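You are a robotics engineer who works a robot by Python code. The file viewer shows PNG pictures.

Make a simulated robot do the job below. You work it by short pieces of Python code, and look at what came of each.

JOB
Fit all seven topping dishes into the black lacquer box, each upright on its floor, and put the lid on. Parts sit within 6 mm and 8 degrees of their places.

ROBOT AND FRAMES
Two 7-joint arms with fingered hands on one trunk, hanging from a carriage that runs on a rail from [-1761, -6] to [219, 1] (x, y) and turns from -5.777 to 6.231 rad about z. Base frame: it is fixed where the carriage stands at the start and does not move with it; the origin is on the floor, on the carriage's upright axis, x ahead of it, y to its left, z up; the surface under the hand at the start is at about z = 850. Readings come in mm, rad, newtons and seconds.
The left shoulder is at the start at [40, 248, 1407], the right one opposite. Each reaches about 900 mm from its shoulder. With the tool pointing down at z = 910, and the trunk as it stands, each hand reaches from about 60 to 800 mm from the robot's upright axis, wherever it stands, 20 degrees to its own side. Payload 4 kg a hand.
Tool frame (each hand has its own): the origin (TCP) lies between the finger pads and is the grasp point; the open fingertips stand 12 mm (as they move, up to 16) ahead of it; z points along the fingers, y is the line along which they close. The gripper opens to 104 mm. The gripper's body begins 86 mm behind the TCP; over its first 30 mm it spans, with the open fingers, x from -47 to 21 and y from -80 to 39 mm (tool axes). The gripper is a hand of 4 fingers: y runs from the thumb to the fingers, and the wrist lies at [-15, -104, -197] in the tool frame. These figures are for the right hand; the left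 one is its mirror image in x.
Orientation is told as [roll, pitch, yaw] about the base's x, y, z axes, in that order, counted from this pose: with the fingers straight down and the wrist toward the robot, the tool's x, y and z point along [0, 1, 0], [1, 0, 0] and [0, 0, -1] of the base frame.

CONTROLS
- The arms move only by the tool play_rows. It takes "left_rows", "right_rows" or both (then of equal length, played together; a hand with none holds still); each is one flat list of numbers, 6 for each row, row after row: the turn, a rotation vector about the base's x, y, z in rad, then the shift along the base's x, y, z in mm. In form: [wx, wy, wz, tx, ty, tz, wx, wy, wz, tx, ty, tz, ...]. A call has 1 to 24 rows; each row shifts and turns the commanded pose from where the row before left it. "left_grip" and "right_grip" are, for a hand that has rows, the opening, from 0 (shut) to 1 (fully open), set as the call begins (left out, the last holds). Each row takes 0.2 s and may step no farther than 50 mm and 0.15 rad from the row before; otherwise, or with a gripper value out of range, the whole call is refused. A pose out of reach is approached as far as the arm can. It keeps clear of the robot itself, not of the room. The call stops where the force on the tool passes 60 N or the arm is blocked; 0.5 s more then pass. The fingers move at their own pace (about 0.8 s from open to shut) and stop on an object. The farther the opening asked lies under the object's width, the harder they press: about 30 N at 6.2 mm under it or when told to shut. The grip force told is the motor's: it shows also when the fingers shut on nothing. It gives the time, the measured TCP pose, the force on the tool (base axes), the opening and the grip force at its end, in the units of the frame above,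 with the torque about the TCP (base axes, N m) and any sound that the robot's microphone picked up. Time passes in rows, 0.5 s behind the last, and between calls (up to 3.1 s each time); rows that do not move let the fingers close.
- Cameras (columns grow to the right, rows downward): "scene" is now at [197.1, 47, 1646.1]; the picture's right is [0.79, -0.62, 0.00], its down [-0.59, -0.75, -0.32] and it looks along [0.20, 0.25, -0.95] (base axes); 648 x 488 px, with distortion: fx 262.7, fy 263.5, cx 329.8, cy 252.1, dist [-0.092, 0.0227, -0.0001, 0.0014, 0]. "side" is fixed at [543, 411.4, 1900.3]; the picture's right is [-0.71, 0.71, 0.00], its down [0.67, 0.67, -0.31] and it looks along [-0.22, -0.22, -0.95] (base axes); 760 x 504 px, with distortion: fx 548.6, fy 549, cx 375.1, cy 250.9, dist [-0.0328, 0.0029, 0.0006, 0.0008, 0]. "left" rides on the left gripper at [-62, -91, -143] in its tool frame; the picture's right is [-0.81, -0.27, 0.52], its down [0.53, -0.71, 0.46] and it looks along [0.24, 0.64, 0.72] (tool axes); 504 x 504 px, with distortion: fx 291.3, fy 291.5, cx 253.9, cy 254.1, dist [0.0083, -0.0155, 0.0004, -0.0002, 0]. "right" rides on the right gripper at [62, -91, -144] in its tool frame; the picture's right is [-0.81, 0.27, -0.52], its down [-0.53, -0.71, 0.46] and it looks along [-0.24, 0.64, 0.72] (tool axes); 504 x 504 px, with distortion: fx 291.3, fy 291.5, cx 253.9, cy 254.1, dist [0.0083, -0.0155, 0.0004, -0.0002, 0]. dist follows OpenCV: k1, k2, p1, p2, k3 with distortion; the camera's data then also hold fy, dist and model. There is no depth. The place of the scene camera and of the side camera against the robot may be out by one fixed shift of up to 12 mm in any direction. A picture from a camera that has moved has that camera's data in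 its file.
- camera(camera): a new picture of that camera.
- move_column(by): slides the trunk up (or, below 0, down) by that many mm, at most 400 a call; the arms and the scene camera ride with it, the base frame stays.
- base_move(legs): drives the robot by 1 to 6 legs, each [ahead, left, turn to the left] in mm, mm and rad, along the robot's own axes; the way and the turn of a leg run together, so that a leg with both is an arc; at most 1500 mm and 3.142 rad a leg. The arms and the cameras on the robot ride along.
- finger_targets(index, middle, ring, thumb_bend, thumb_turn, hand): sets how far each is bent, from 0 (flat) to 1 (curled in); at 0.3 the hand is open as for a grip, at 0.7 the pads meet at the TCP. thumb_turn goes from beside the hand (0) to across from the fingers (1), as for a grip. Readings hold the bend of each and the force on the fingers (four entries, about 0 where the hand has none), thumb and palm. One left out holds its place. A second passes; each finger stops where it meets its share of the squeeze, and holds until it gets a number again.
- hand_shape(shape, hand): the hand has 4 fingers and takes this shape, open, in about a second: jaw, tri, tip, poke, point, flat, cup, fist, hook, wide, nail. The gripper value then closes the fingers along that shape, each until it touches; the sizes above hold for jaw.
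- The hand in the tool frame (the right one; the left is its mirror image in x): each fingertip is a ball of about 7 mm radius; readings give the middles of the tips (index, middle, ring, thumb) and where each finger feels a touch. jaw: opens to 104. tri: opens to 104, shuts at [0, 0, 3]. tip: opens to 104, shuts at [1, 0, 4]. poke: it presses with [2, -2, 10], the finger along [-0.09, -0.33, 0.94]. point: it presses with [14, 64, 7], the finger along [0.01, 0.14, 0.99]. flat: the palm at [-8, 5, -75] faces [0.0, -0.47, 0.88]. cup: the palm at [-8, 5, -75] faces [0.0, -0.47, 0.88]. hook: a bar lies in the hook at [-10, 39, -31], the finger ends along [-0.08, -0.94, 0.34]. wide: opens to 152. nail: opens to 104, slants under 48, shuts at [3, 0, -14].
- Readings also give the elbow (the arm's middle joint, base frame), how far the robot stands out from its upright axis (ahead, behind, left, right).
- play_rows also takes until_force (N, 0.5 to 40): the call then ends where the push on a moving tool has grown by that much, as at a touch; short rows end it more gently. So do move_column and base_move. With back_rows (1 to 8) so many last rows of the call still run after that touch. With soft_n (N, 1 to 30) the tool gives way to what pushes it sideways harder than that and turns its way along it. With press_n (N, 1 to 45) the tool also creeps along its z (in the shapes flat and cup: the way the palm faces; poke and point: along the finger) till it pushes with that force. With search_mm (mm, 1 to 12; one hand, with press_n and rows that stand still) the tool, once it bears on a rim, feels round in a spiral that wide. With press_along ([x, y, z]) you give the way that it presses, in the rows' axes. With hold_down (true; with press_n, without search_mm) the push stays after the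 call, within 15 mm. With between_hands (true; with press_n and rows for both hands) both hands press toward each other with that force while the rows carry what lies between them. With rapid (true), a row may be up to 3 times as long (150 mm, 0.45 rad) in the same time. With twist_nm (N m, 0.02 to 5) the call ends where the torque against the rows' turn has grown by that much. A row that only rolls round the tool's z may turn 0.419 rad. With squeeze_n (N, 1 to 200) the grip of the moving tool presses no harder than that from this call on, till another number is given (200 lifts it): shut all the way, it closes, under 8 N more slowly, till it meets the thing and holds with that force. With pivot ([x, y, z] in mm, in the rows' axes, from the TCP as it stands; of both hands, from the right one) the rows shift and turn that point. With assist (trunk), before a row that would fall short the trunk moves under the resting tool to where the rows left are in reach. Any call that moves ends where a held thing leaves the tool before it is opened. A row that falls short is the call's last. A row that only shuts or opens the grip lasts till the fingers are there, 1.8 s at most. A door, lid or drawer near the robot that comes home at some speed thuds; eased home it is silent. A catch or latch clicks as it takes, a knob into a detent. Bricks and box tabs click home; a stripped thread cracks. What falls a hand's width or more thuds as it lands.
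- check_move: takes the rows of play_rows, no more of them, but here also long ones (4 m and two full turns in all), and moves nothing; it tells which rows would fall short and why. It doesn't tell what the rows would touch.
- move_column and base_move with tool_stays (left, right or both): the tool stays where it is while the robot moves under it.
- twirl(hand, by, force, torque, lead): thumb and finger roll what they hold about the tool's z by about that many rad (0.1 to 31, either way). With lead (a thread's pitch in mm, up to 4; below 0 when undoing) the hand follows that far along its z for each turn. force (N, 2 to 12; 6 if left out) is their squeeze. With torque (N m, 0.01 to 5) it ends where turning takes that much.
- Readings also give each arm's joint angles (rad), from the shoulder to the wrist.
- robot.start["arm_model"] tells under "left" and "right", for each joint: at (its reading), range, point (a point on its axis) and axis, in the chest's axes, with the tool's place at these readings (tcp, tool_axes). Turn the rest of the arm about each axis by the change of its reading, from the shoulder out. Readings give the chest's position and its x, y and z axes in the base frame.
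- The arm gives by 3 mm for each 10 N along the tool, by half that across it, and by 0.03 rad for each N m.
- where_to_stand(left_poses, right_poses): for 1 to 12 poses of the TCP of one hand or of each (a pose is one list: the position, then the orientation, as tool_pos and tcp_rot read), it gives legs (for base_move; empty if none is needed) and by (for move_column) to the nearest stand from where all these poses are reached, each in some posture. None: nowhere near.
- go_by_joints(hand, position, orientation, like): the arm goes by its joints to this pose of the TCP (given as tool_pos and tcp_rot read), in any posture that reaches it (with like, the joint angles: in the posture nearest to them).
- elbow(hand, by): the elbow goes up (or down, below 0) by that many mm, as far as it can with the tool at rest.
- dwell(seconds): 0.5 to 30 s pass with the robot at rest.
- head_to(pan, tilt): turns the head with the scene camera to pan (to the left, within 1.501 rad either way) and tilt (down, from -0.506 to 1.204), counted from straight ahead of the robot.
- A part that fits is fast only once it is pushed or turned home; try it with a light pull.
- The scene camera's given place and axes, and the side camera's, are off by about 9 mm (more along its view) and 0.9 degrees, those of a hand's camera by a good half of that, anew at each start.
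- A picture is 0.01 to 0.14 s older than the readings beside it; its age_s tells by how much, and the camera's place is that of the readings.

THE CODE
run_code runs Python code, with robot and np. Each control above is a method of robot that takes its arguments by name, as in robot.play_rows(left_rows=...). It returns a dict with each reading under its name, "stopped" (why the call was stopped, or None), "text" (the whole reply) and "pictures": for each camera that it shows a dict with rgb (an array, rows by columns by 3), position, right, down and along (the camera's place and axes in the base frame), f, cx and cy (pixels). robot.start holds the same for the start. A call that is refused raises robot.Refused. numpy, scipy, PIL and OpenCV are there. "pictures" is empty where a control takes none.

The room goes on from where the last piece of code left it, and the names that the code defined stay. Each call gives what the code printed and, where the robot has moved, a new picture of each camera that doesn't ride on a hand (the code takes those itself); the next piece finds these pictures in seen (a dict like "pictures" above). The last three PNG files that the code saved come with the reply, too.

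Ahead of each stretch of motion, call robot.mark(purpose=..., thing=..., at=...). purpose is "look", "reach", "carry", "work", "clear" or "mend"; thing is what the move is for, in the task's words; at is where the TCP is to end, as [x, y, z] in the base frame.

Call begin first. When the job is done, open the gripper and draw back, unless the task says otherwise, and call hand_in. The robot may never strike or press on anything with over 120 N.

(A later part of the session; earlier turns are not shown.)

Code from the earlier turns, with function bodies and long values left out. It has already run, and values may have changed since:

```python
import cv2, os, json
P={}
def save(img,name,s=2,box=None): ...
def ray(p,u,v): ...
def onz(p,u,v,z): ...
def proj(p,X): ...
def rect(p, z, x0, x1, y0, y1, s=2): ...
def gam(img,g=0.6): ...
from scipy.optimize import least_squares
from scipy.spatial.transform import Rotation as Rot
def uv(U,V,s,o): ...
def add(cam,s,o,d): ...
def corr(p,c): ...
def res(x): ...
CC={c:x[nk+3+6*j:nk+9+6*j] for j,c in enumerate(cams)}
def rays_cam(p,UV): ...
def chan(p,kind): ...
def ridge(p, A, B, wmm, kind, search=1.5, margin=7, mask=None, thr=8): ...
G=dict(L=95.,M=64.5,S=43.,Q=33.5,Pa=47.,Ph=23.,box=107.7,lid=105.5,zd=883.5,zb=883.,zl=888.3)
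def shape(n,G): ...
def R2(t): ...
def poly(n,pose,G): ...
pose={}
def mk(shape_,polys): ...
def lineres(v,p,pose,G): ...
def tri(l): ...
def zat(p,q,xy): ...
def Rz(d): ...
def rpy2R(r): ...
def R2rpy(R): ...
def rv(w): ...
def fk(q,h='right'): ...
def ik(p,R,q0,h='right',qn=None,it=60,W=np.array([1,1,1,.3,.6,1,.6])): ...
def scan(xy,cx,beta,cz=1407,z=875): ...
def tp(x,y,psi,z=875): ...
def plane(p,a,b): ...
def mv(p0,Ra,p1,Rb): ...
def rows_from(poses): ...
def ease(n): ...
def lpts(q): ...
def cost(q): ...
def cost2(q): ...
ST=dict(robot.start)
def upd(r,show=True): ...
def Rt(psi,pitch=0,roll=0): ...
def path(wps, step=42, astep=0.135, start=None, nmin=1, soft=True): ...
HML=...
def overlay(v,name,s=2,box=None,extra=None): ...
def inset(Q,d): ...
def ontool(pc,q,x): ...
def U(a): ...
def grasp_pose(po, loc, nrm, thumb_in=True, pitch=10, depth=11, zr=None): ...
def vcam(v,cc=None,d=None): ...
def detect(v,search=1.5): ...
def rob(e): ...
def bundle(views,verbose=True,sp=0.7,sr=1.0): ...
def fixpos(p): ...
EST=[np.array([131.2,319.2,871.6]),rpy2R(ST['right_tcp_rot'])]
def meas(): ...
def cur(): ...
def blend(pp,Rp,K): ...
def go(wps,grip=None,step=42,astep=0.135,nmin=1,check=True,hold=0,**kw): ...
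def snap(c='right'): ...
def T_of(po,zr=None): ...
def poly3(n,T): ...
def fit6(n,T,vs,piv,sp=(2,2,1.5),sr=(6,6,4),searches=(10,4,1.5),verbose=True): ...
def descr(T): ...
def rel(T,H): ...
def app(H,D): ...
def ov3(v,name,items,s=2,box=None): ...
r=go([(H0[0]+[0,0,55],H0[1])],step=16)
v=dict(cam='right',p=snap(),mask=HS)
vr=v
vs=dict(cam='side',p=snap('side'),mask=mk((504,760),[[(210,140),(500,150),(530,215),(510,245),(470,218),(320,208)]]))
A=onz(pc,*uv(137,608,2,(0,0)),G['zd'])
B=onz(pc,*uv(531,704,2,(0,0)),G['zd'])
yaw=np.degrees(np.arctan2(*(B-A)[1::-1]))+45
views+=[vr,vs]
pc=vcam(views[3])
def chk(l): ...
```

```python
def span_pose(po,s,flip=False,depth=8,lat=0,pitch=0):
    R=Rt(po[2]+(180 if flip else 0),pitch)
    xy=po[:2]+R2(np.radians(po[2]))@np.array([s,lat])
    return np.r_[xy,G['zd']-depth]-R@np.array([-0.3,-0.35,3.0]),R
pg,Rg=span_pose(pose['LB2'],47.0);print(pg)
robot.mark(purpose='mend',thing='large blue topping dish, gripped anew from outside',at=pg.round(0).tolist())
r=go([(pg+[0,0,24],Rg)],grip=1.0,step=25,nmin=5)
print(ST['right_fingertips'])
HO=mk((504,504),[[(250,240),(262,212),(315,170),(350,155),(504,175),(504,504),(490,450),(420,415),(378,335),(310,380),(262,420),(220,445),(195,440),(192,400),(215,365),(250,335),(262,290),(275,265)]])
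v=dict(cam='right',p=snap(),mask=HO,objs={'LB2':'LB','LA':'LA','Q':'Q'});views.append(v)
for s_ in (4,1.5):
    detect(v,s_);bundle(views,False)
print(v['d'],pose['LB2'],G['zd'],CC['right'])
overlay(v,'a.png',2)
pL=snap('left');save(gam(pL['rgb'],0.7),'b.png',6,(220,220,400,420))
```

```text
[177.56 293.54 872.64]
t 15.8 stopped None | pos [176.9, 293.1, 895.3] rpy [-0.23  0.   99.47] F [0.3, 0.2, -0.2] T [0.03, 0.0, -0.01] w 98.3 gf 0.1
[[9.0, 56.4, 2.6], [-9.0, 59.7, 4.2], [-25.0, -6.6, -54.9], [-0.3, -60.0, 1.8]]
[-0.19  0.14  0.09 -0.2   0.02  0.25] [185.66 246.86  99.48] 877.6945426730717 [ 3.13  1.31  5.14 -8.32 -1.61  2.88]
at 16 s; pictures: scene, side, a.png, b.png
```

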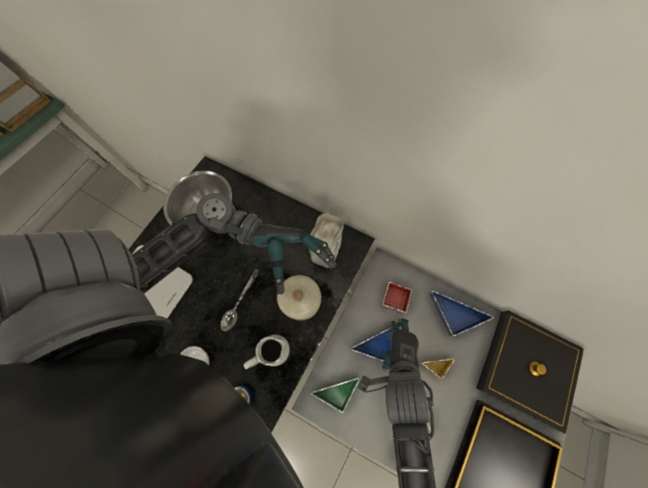

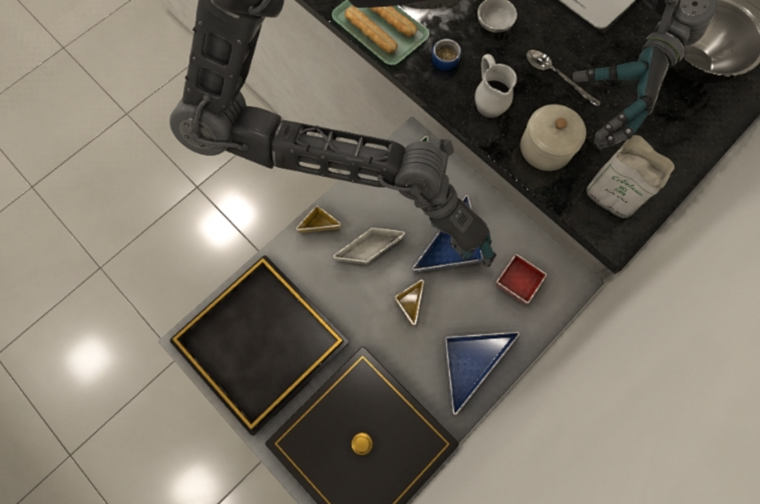

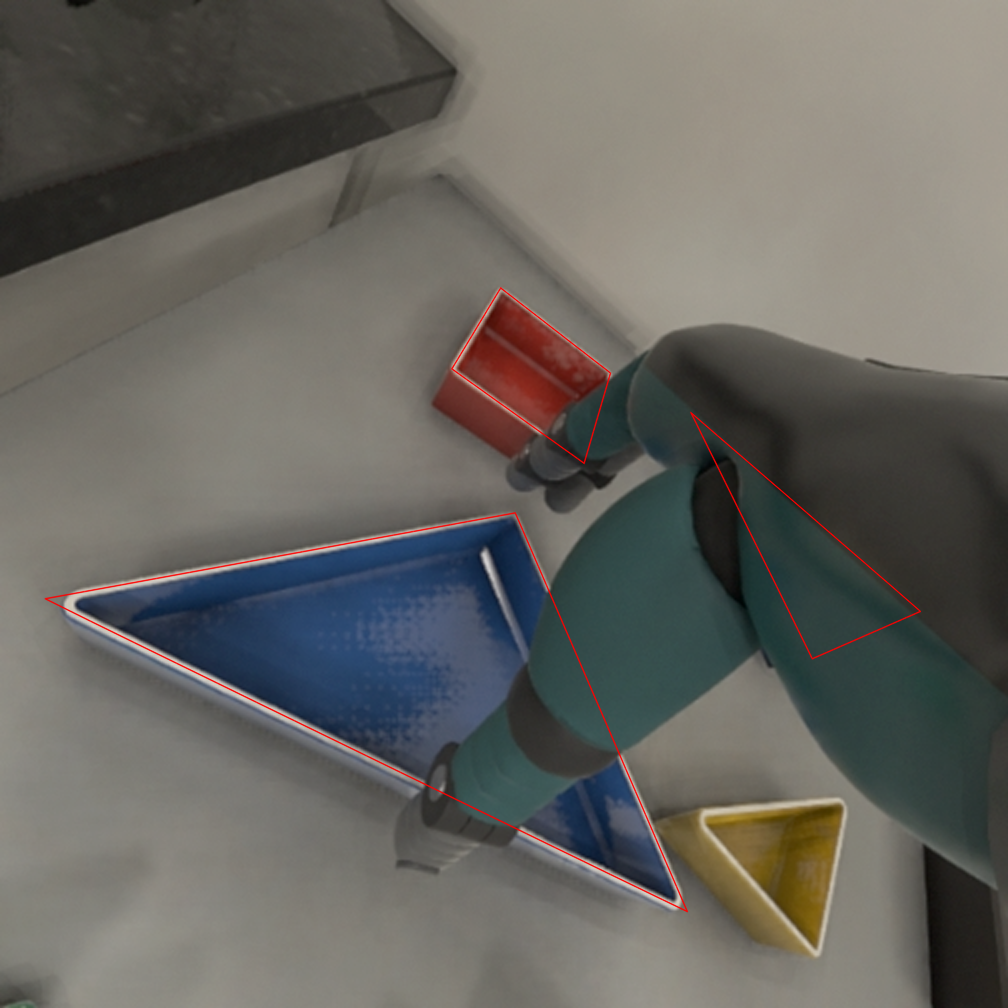

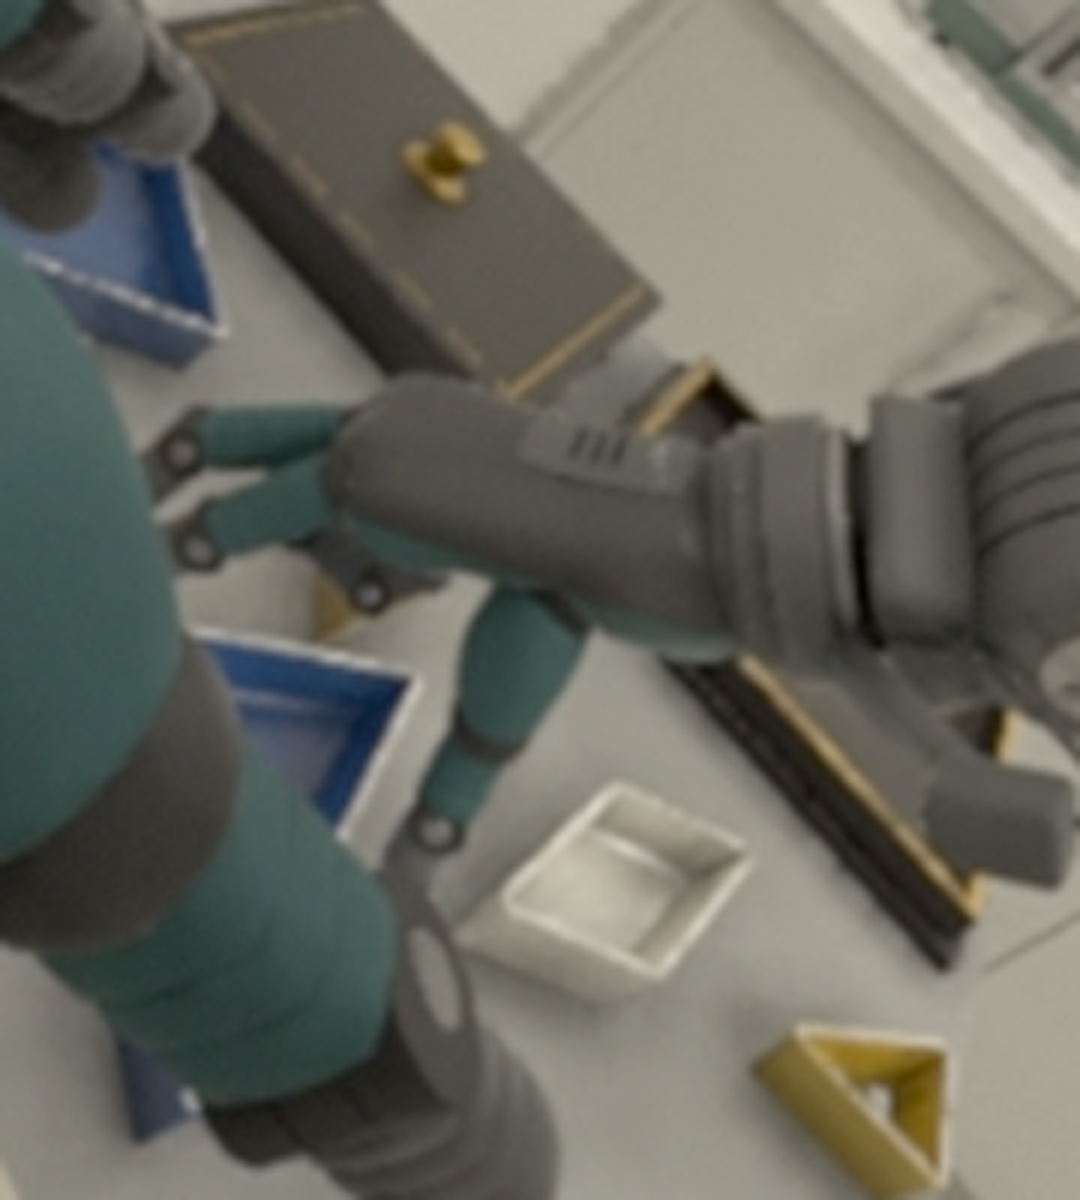

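```python
print(ST['right_fingertips'],ST['right_gripper_width'])
pg,Rg=span_pose(pose['LB2'],47.3)
r=go([(pg,Rg)],step=8,until_force=4)
print(ST['right_fingertips'],ST['right_finger forces'])
if not r['stopped']:
    r=upd(robot.play_rows(right_rows=[0.]*6,right_grip=0.0));print(ST['right_fingertips'],ST['right_finger forces'])
v=dict(cam='right',p=snap(),mask=HO);H0=cur()
T=fit6('LB',T_of(pose['LB2']),[v],H0[0]);print('gripped',descr(T));D=rel(T,H0)
ov3(v,'a.png',[(poly3('LB',T),(255,0,0))])
```

```text
[[9.0, 56.4, 2.6], [-9.0, 59.7, 4.2], [-25.0, -6.6, -54.9], [-0.3, -60.0, 1.8]] 98.3
t 17.3 stopped None | pos [177.0, 294.9, 874.9] rpy [-0.11 -0.11 99.52] F [-1.0, 0.2, 0.1] T [0.0, 0.01, 0.04] w 98.3 gf 0.0
[[9.0, 56.4, 2.6], [-9.0, 59.7, 4.2], [-25.0, -6.6, -54.9], [0.3, -59.8, 2.2]] [0.8, 0.1, 0.1, 0.0, 0.0, 0.1]
t 18.7 stopped None | pos [177.4, 294.6, 875.2] rpy [-0.11  0.11 99.47] F [-0.2, 0.2, 1.5] T [-0.13, -0.05, -0.03] w 92.2 gf 30.1
[[11.2, 51.7, 4.5], [-11.2, 53.6, 4.6], [-25.3, -6.9, -60.1], [-0.6, -49.7, 3.7]] [15.4, 12.7, 0.0, 0.1, 29.7, 0.0]
 fit LB dx [ 0.91  2.4  -0.43 -0.26  0.48 -0.72] sd [0.54 0.37 0.98 0.66 1.2  0.42] [('r', 0, 31, 0.06), ('r', 1, 14, 0.05), ('r', 2, 35, 0.05)]
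gripped pos [186.  249.2 877.4] roll/pitch/yaw [ 0.52  0.18 98.77]
at 19 s; pictures: scene, side, a.png
```

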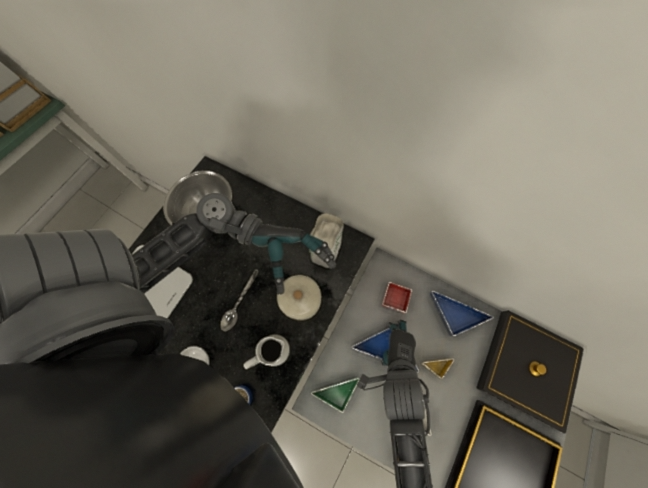

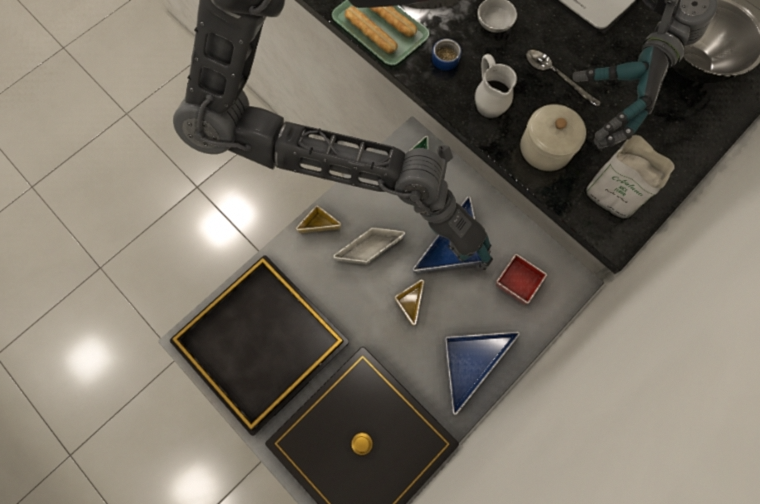

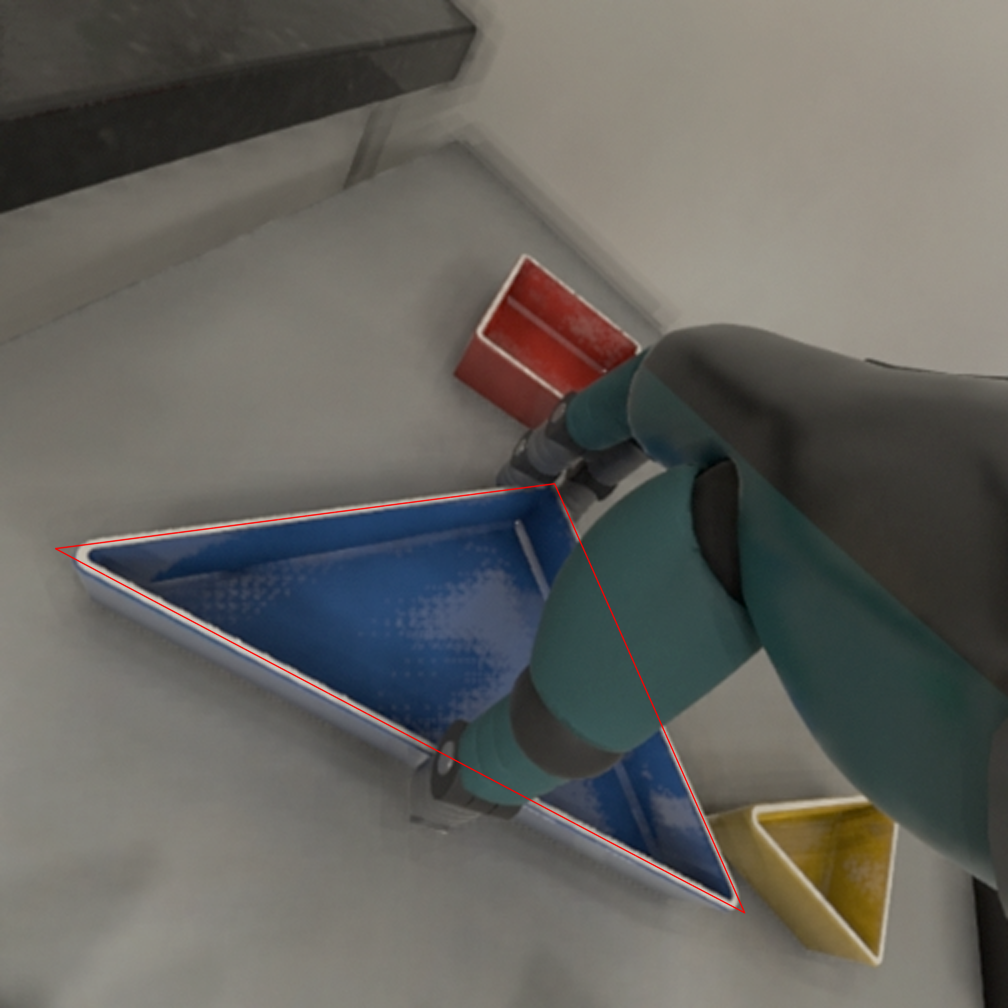

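```python
robot.mark(purpose='carry',thing='large blue topping dish',at=[526,157,890])
r=go([(H0[0]+[0,0,14],H0[1])],step=6,hold=3)
print(ST['right_fingertips'],ST['right_finger forces'],[l for l in r['text'].split('\n') if 'mean' in l or 'sound' in l])
v=dict(cam='right',p=snap(),mask=HO);H=cur()
T=fit6('LB',app(H,D),[v],H[0]);print('lifted',descr(T),poly3('LB',T)[:,2]);D=rel(T,H);print(D[0])
ov3(v,'a.png',[(poly3('LB',T),(255,0,0))])
```

```text
t 20.2 stopped None | pos [179.3, 294.8, 887.5] rpy [-0.11 -0.11 99.47] F [0.1, -0.5, -1.8] T [0.04, 0.01, -0.02] w 92.2 gf 30.0
[[9.8, 51.9, 4.3], [-11.2, 53.6, 4.6], [-26.4, -4.2, -66.5], [-0.6, -49.7, 3.7]] [16.5, 14.4, 0.1, 0.0, 29.5, 0.0] ['left_mean force: [0.08, 0.59, -0.14]', 'right_mean force: [0.19, -0.33, -1.44]']
 fit LB dx [ 0.3  -0.23 -0.65  0.22  1.22 -0.28] sd [0.54 0.39 1.02 0.68 1.18 0.42] [('r', 0, 31, 0.04), ('r', 1, 14, 0.05), ('r', 2, 35, 0.05)]
lifted pos [186.9 249.1 890.3] roll/pitch/yaw [ 1.67 -0.25 98.46] [893.23 887.46 890.78]
[ -1.26 -46.19  -2.88]
at 20 s; pictures: scene, side, a.png
```

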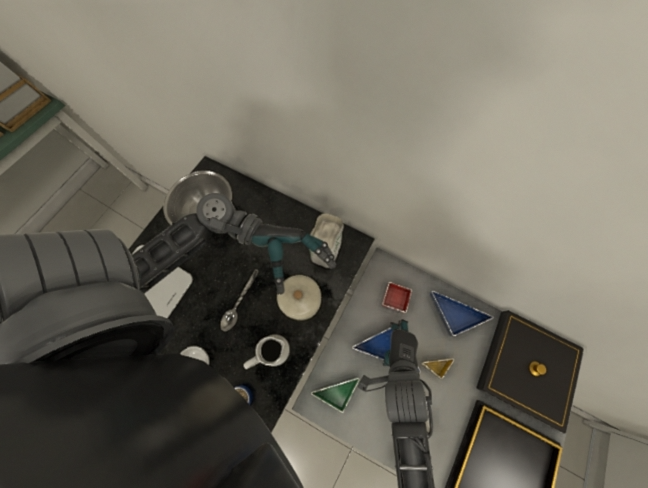

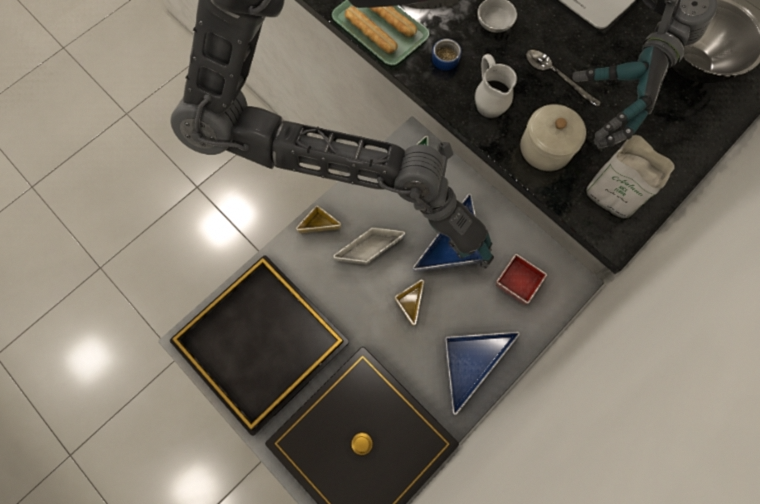

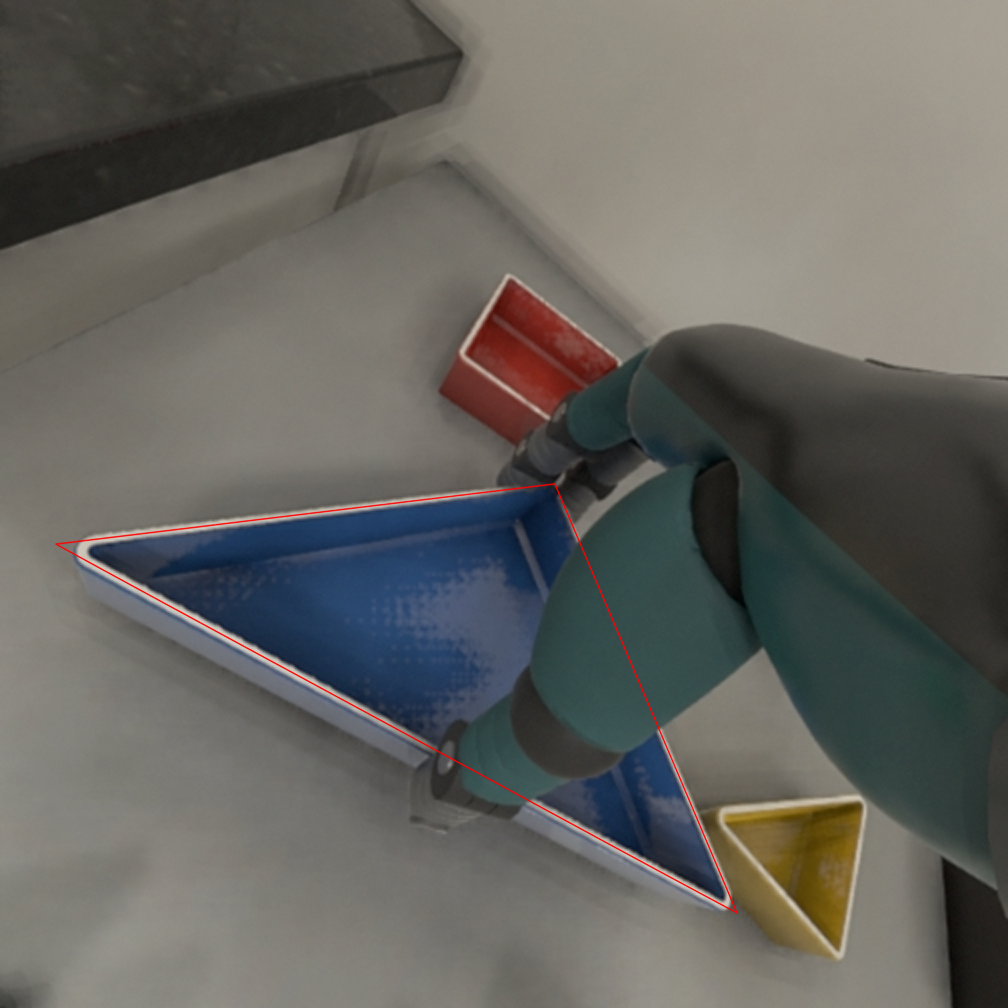

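```python
HALF=104.4;DI=2.08
def nominal(n):
    h=HALF;e=1.9
    return dict(LB=(-h+DI-e,0,0),LA=(0,h-DI+e,-90),M=(h/2+DI*.707+e,-h/2-DI*.707-e,-45),S2=(-h/2-e,-h+DI-e,90),
                Q=(0,-h/2-e*.7,45),S1=(h/2-DI+e*.4,e*.3,180),PG=(h*.75+e,h*.25+e,90))[n]
def inbox(t,b=None):
    b=pose['box'] if b is None else b
    return np.r_[b[:2]+R2(np.radians(b[2]))@np.array(t[:2]),t[2]+b[2]]
def tobox(po,b=None):
    b=pose['box'] if b is None else b
    return np.r_[R2(-np.radians(b[2]))@(np.array(po[:2])-b[:2]),po[2]-b[2]]
def hand_for(T,D): R=T[1]@D[1].T;return T[0]-R@D[0],R
tgt=inbox(nominal('LB'));Hh=hand_for(T_of(tgt,917),D);print(tgt,Hh[0],np.degrees(R2rpy(Hh[1])))
H=cur()
r=go([(H[0]+[6,-2,32],Rt(97)),((350,225,934),Rt(50)),(Hh[0]+[-12,3,10],Rz(3)@Hh[1]),Hh],step=36,astep=0.13)
print(ST['right_fingertips'],ST['right_finger forces'],ST['right_joint angles'],ST['right_elbow'])
v=dict(cam='right',p=snap(),mask=HO);vs=dict(cam='side',p=snap('side'),mask=None);vl=dict(cam='left',p=snap('left'),mask=HML,d=views[8]['d'])
H=cur();T=app(H,D);it=[(poly3('LB',T),(255,0,0)),(poly('box',pose['box'],G),(0,255,0))]
ov3(v,'a.png',it);ov3(vs,'b.png',it,5,(150,220,370,450));ov3(vl,'c.png',it,8,(290,250,410,400))
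```

```text
[478.14 156.89   0.13] [524.29 158.99 913.94] [-1.76  0.18  1.15]
t 23.7 stopped None | pos [524.8, 157.3, 912.3] rpy [-1.66  0.29  0.97] F [0.9, -0.3, -1.1] T [0.0, -0.01, -0.01] w 92.4 gf 29.9
[[9.8, 51.9, 4.3], [-9.3, 54.5, 3.7], [-26.4, -4.2, -66.5], [-0.7, -49.3, 4.0]] [20.1, 19.5, 0.0, 0.0, 29.8, 0.0] [-0.386, 0.56, -0.075, 2.046, -0.155, -1.511, 1.456] [370.3, -201.3, 1140.4]
at 24 s; pictures: scene, side, a.png, b.png, c.png
```

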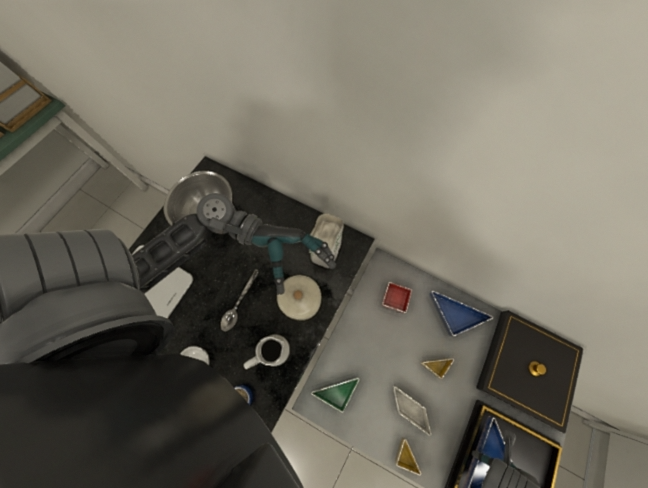

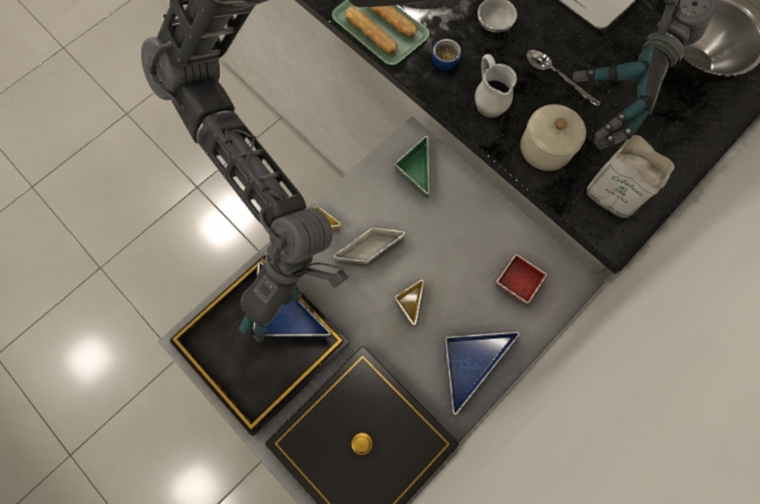

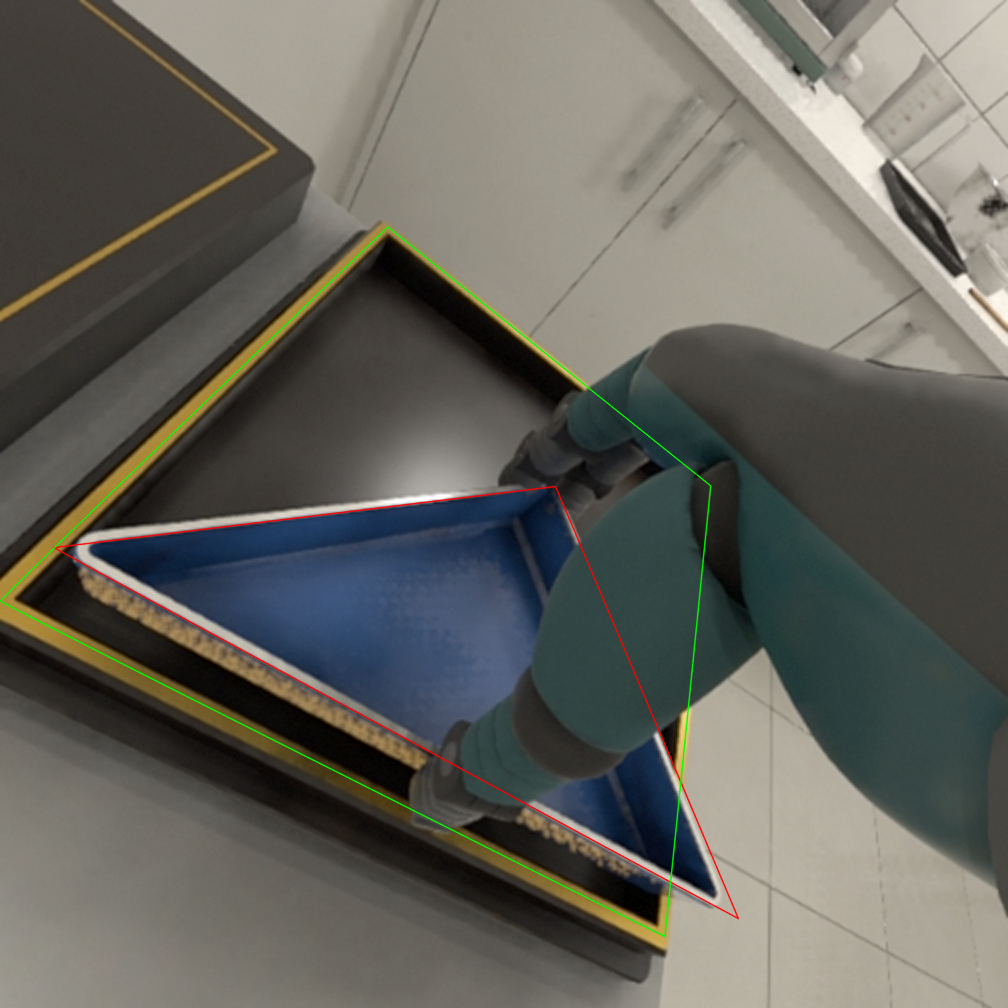

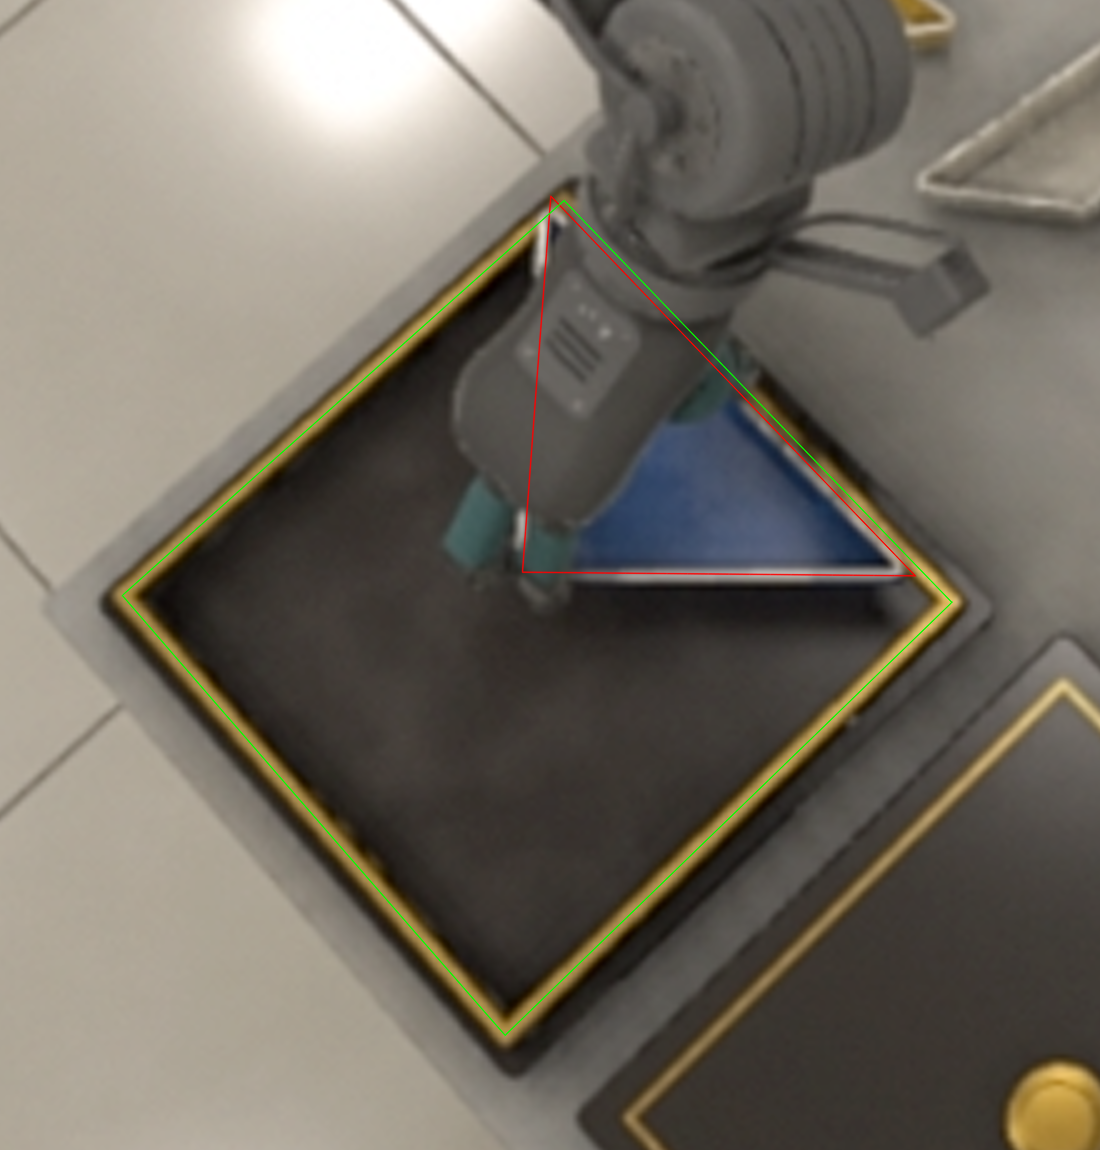

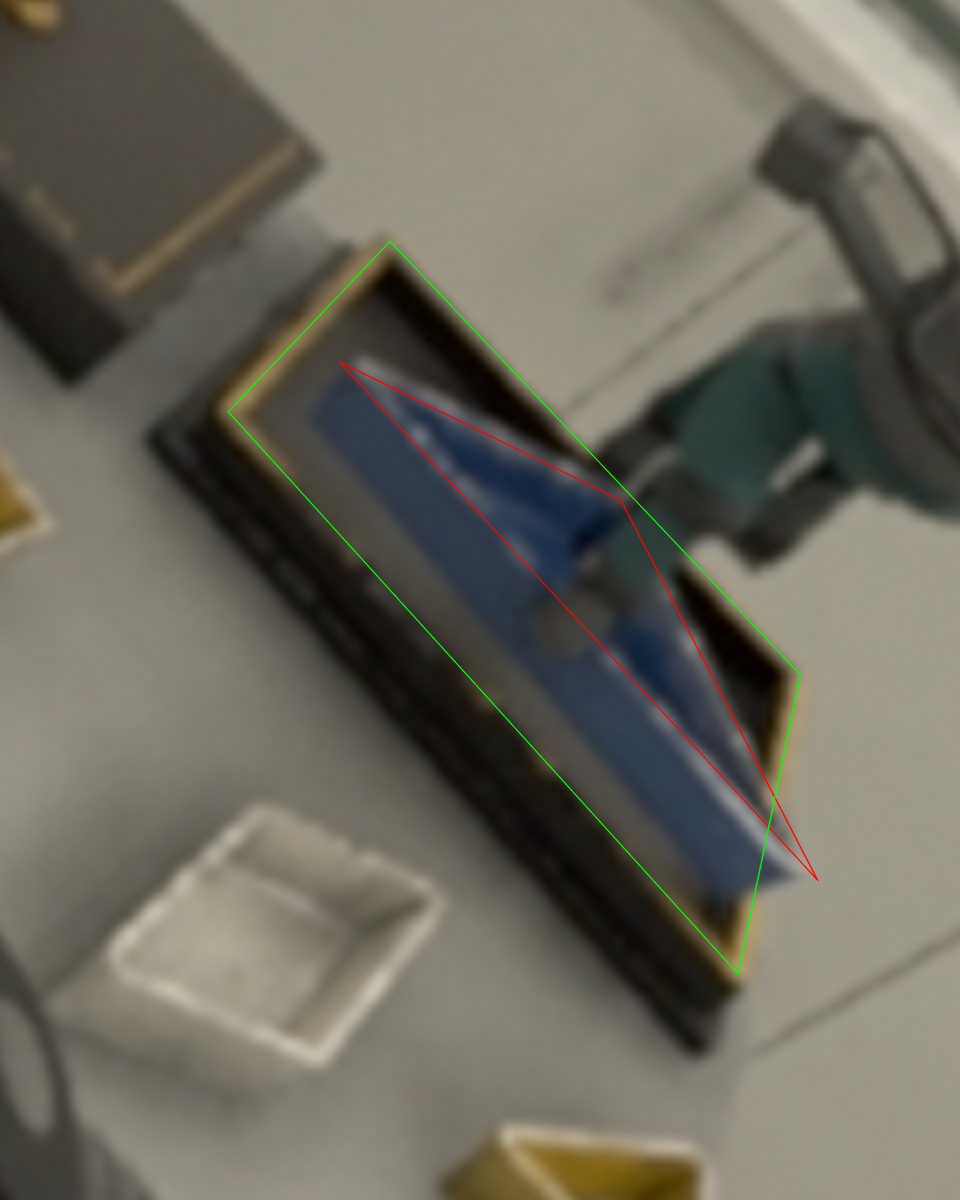

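```python
def armmask(p,H=None,elbow=None):
    H=H or cur();m=np.zeros(p['rgb'].shape[:2],np.uint8)
    tips=np.array(ST['right_fingertips'],float)
    caps=[((-15,-104,-197),(-12,15,-90),45),((-15,-104,-197),(-15,-104,-197),62),((62,-91,-150),(62,-91,-150),24),((62,-91,-150),(0,-75,-155),12),
          (tips[0],(14,tips[0][1]*.6+22,-38),11),((14,tips[0][1]*.6+22,-38),(12,28,-85),13),(tips[1],(-10,tips[1][1]*.6+26,-42),11),((-10,tips[1][1]*.6+26,-42),(-10,30,-90),13),
          (tips[3],(0,tips[3][1]*.5-27,-35),12),((0,tips[3][1]*.5-27,-35),(0,-40,-95),16)]
    L=[(H[0]+H[1]@np.array(a,float),H[0]+H[1]@np.array(b,float),r_) for a,b,r_ in caps]+[(H[0]+H[1]@np.array([-15,-104,-197.]),np.array(ST['right_elbow']),55)]
    for a,b,r_ in L:
        for X in np.linspace(a,b,14):
            d=(X-p['position'])@p['along']
            if d>0.55*np.linalg.norm(X-p['position']):
                q=proj(p,X)[0];cv2.circle(m,(int(round(q[0])),int(round(q[1]))),int(r_*p['f']/d+1),1,-1)
    return m
def dishmask(p,n,T,h=27,grow=2):
    Q=inset(poly3(n,T),-1.5);X=np.r_[Q,inset(poly3(n,T),1)-T[1][:,2]*h]
    X=np.concatenate([np.linspace(X[i],X[j],6) for i in range(len(X)) for j in range(i)])
    X=X[((X-p['position'])@p['along'])>0.5*np.linalg.norm(X-p['position'],axis=1)]
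    m=np.zeros(p['rgb'].shape[:2],np.uint8)
    if len(X)>2: cv2.fillConvexPoly(m,cv2.convexHull(proj(p,X).round().astype(np.int32)),1)
    return cv2.dilate(m,np.ones((2*grow+1,)*2,np.uint8))
def fitd(v,sp=1.0,sr=1.2,searches=(4,1.5)):
    for s_ in searches:
        detect(v,s_)
        if not v['L']: return
        f=lambda d:np.concatenate([rob(e)/np.sqrt(len(e))/0.15 for e in lineres(v,vcam(v,None,d),pose,G)]+[d/([sp]*3+[sr]*3)])
        v['d']=least_squares(f,v.get('d',np.zeros(6))).x
    print(' view',v['cam'],'d',v['d'],[(l[0],l[2],round(float(np.median(e)),2)) for l,e in zip(v['L'],lineres(v,vcam(v),pose,G))])
vb=dict(cam='right',p=v['p'],objs={'box':'box','lid':'lid'},mask=HO|dishmask(vcam(v),'LB',T,grow=5));views.append(vb)
vlb=dict(cam='left',p=vl['p'],objs={k:k for k in('box','PG','S2','M','S1')},mask=HML|armmask(vcam(vl))|dishmask(vcam(vl),'LB',T));views.append(vlb)
fitd(vb);fitd(vlb);bundle(views,True)
v['d']=vb['d'];vl['d']=vlb['d'];vl['mask']=HML|armmask(vcam(vl));vs['mask']=armmask(vcam(vs))
T=fit6('LB',app(H,D),[v,vs,vl],H[0]);print(descr(T),poly3('LB',T)[:,2])
print([(l[0],l[2],round(l[5],2)) for l in vb['L']])
it=[(poly3('LB',T),(255,0,0)),(poly('box',pose['box'],G),(0,255,0))]
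ov3(v,'a.png',it);save(gam(v['p']['rgb'],0.6),'b.png',8,(0,240,130,370))
```

```text
view right d [ 0.83 -0.81  0.16 -0.43 -0.14  0.27] [('box', 0, 0.06), ('box', 1, 0.01), ('box', 3, -0.02), ('lid', 2, 0.01), ('lid', 3, 0.02)]
 view left d [-0.05 -0.46 -0.62 -0.38  0.45  0.28] [('box', 0, -0.06), ('box', 1, -0.01), ('PG', 0, -0.09), ('PG', 1, -0.29), ('PG', 2, 0.05), ('PG', 3, 0.15), ('S2', 0, 0.03), ('S2', 1, 0.14), ('S2', 2, 0.14), ('M', 0, -0.04), ('M', 1, -0.05), ('M', 2, 0.05), ('S1', 0, -0.05), ('S1', 1, -0.21), ('S1', 2, 0.13)]
{'L': 99.38, 'M': 69.02, 'S': 47.17, 'Q': 34.84, 'Pa': 49.3, 'Ph': 24.0, 'box': 108.99, 'lid': 106.41, 'zd': 877.64, 'zb': 879.1, 'zl': 883.73} sd z 0.93
LA [322.43 497.66 -85.55] [0.62 0.72 0.11]
LB [159.3  252.18  86.13] [0.4  0.41 0.1 ]
LB2 [185.49 247.19  99.52] [0.41 0.41 0.1 ]
M [ 96.73 130.06 -45.07] [0.42 0.43 0.24]
PG [303.97 170.18  -7.  ] [0.42 0.36 0.15]
Q [143.35 423.33   9.19] [0.52 0.63 0.2 ]
S1 [316.86 318.14 -56.31] [0.49 0.48 0.21]
S2 [ 350.84   74.16 -128.18] [0.44 0.36 0.18]
box [582.36 157.66   0.16] [0.72 0.52 0.08]
lid [570.3  424.31   0.43] [0.81 0.71 0.09]
scene [ -5.9  -11.87  17.26  12.54   0.45 -16.13] [1.64 1.85 1.15 2.21 1.96 1.32]
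side [13.7   7.07  6.86 -0.89 -3.   -7.93] [1.87 2.07 1.5  1.94 1.7  1.19]
left [-2.99  2.76  2.45  3.31 -2.14 -3.2 ] [0.79 0.71 0.75 1.04 1.18 1.15]
right [ 3.27  1.04  5.31 -8.04 -1.86  2.39] [0.53 0.52 0.72 1.04 0.97 1.07]
[('scene', 0.07), ('side', 0.05), ('left', 0.06), ('right', 0.06), ('right', 0.08), ('left', 0.08), ('side', 0.04), ('right', 0.05), ('left', 0.08), ('right', 0.04), ('right', 0.06), ('side', 0.04), ('right', 0.05), ('right', 0.03), ('left', 0.09)]
 fit LB dx [ 1.98 -0.01 -0.45  2.    0.01  0.52] sd [0.12 0.17 0.21 0.18 0.37 0.09] [('r', 0, 30, 0.05), ('r', 1, 14, 0.04), ('r', 2, 33, 0.1), ('s', 0, 13, 0.05), ('s', 2, 26, 0.05), ('l', 0, 24, 0.15), ('l', 1, 9, 0.05), ('l', 2, 10, 0.3)]
pos [480.3 155.8 915.9] roll/pitch/yaw [2.06 0.06 0.54] [919.44 912.29 915.76]
[('box', 0, np.float64(5.18)), ('box', 1, np.float64(5.08)), ('box', 3, np.float64(5.6)), ('lid', 2, np.float64(2.23)), ('lid', 3, np.float64(3.03))]
at 24 s; pictures: a.png, b.png
```

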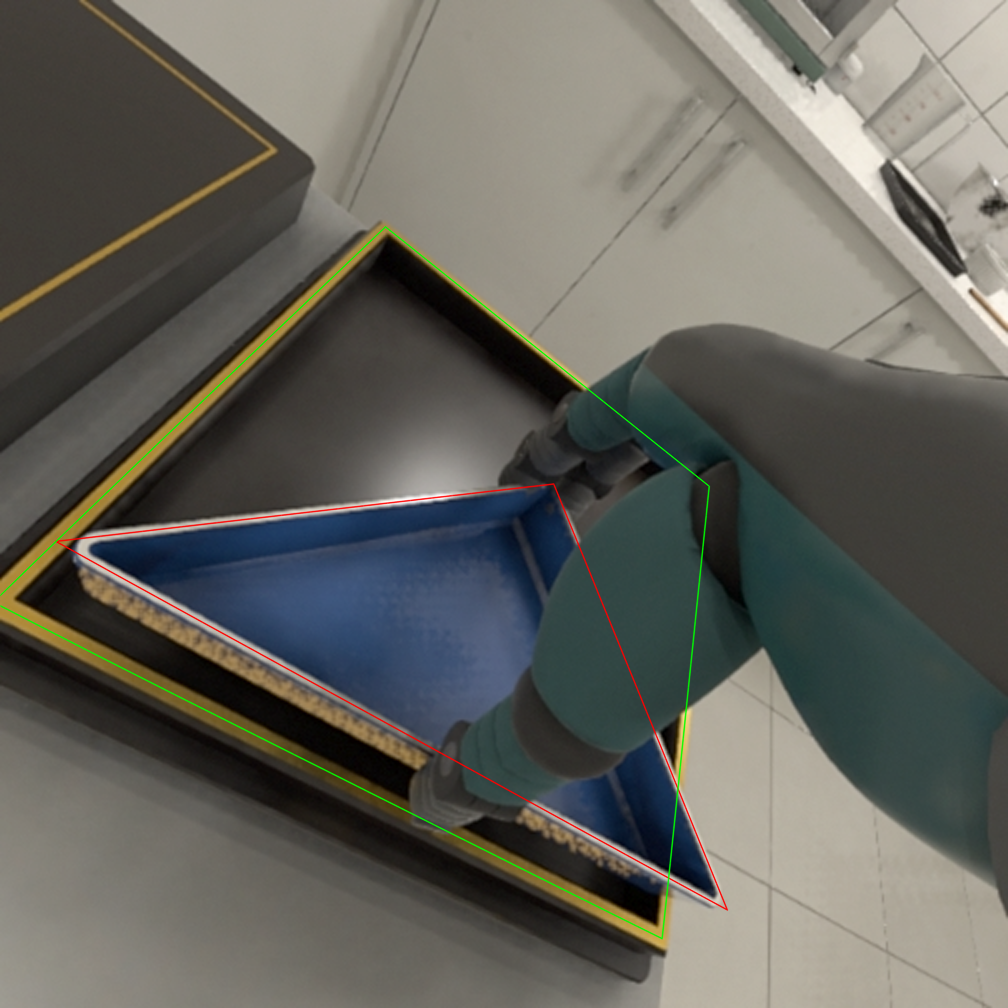

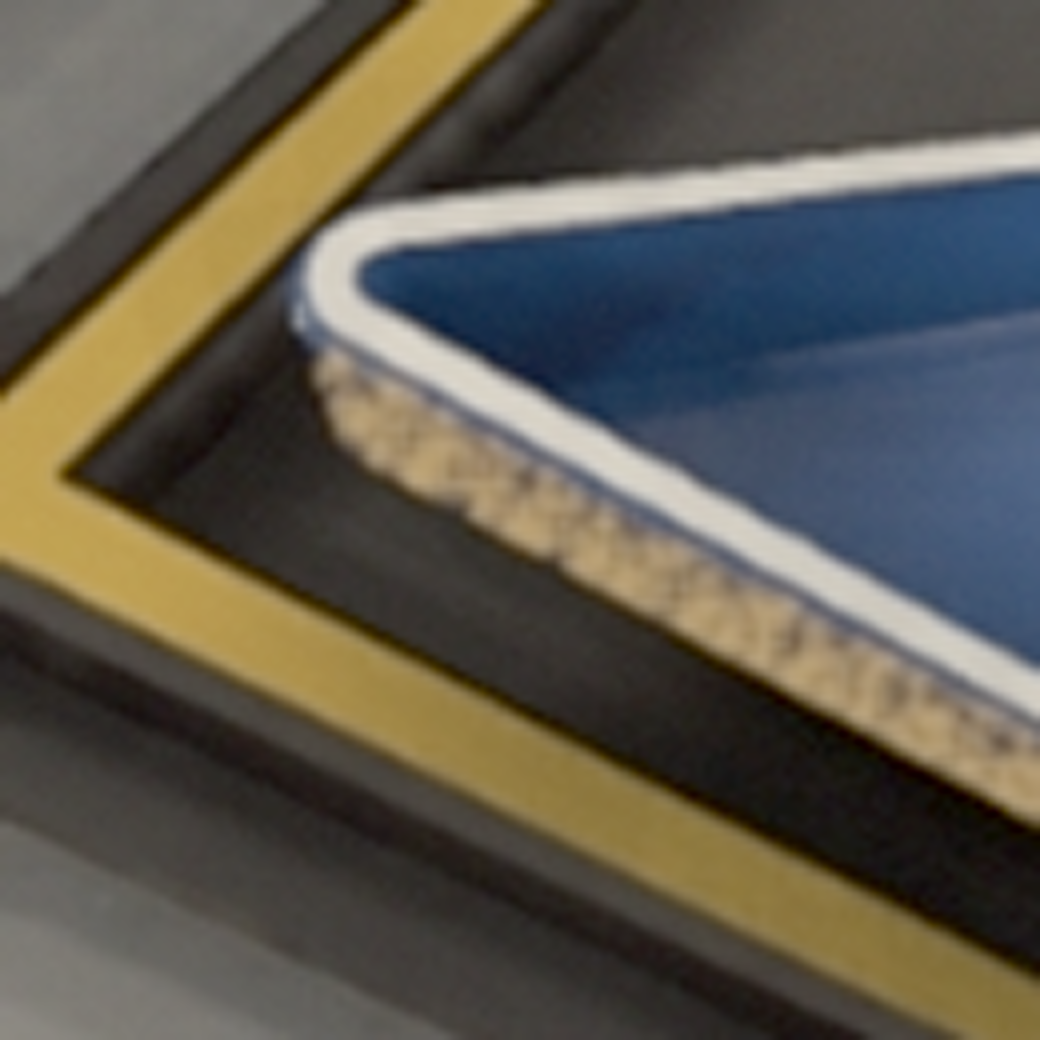

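```python
def adopt(vb):
    d=vb['d'];c=vb['p']['position'];R=rv(d[3:]/1000);EST[0]=c+d[:3]+R@(EST[0]-c);EST[1]=R@EST[1]
adopt(vb);H=cur();D=rel(T,H);print(H[0],D[0])
def tips(H=None):
    H=H or cur();return np.array([H[0]+H[1]@np.array(t) for t in ST['right_fingertips']])[[0,1,3]]
tgt=inbox(nominal('LB'))
Hh=hand_for(T_of(tgt,900),D);zt=900+(G['zb']+7+1.2-tips(Hh)[2,2]);print('rim at release',zt)
H1=hand_for(T_of(tgt+[0.8,0,0],908),D);H2=hand_for(T_of(tgt,zt),D);print(H2[0],np.degrees(R2rpy(H2[1])))
r=go([H1,H2],step=5,astep=0.02,until_force=3)
print(ST['right_fingertips'],ST['right_finger forces'])
def look(n,D,statics,lstat=('box','PG','S2','M','S1'),HMASK=None,name='a.png',use_left=True,sr=(4,4,3),searches=(10,4,1.5)):
    HMASK=HO if HMASK is None else HMASK
    v=dict(cam='right',p=snap(),mask=HMASK);vs=dict(cam='side',p=snap('side'));vl=dict(cam='left',p=snap('left'))
    T=app(cur(),D)
    vb=dict(cam='right',p=v['p'],objs=statics,mask=HMASK|dishmask(vcam(v),n,T,grow=6));fitd(vb)
    if 'd' in vb: adopt(vb);v['d']=vb['d'];views.append(vb)
    H=cur();T=app(H,D);vs['mask']=armmask(vcam(vs));vl['mask']=HML|armmask(vcam(vl));use=[v,vs]
    if use_left:
        vlb=dict(cam='left',p=vl['p'],objs={k:k for k in lstat},mask=vl['mask']|dishmask(vcam(vl),n,T));fitd(vlb)
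        vl['d']=vlb.get('d');vl['sig']=0.3;use.append(vl)
    T=fit6(n,T,use,H[0],sr=sr,searches=searches)
    e=Rot.from_matrix(T[1]).as_euler('xyz',degrees=True)
    print(descr(T),'corners z',poly3(n,T)[:,2],'in box',tobox([T[0][0],T[0][1],e[2]]),'tips z',tips()[:,2])
    ov3(v,name,[(poly3(n,T),(255,0,0))]+[(poly(k2,pose[k],G),(0,255,0)) for k,k2 in statics.items()])
    global LAST;LAST=(v,vs,vl)
    return T,rel(T,H)
T,D=look('LB',D,{'box':'box','lid':'lid'})
```

```text
[524.95 157.92 913.42] [ -1.39 -44.65  -2.22]
rim at release 893.5370477781278
[522.76 159.13 891.08] [-3.78  0.19  0.67]
t 25.5 stopped None | pos [521.8, 158.6, 890.8] rpy [-3.55  0.29  0.92] F [0.0, 0.2, -1.4] T [0.02, -0.04, 0.04] w 92.8 gf 30.1
[[10.0, 53.3, 3.9], [-9.3, 54.5, 3.7], [-26.4, -4.2, -66.5], [0.6, -50.1, 4.1]] [21.1, 21.1, 0.0, 0.0, 29.3, 0.0]
 view right d [ 0.03  0.5   0.1   0.35 -0.46  0.95] [('box', 0, 0.07), ('box', 2, 0.06), ('box', 3, -0.03), ('lid', 2, 0.07), ('lid', 3, 0.03)]
 view left d [-0.28 -0.   -0.26 -0.28 -0.02  0.04] [('box', 0, -0.06), ('PG', 0, -0.05), ('PG', 1, -0.14), ('PG', 2, 0.0), ('PG', 3, 0.09), ('S2', 0, 0.06), ('S2', 1, 0.04), ('M', 0, 0.0), ('M', 1, -0.0), ('M', 2, 0.06), ('S1', 0, -0.06), ('S1', 1, -0.16), ('S1', 2, 0.12)]
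 fit LB dx [-0.09  1.31  0.87  1.1  -0.18 -0.24] sd [0.13 0.18 0.24 0.21 0.42 0.1 ] [('r', 0, 30, 0.04), ('r', 1, 14, 0.03), ('r', 2, 33, 0.07), ('s', 0, 12, 0.05), ('s', 2, 25, 0.04), ('l', 0, 22, 0.15), ('l', 1, 12, 0.18), ('l', 2, 12, 0.15)]
pos [477.8 159.1 894.3] roll/pitch/yaw [ 1.25 -0.16  0.12] corners z [896.42 892.08 894.53] in box [-104.54    1.71   -0.04] tips z [886.36 887.77 887.16]
at 25 s; pictures: scene, side, a.png
```

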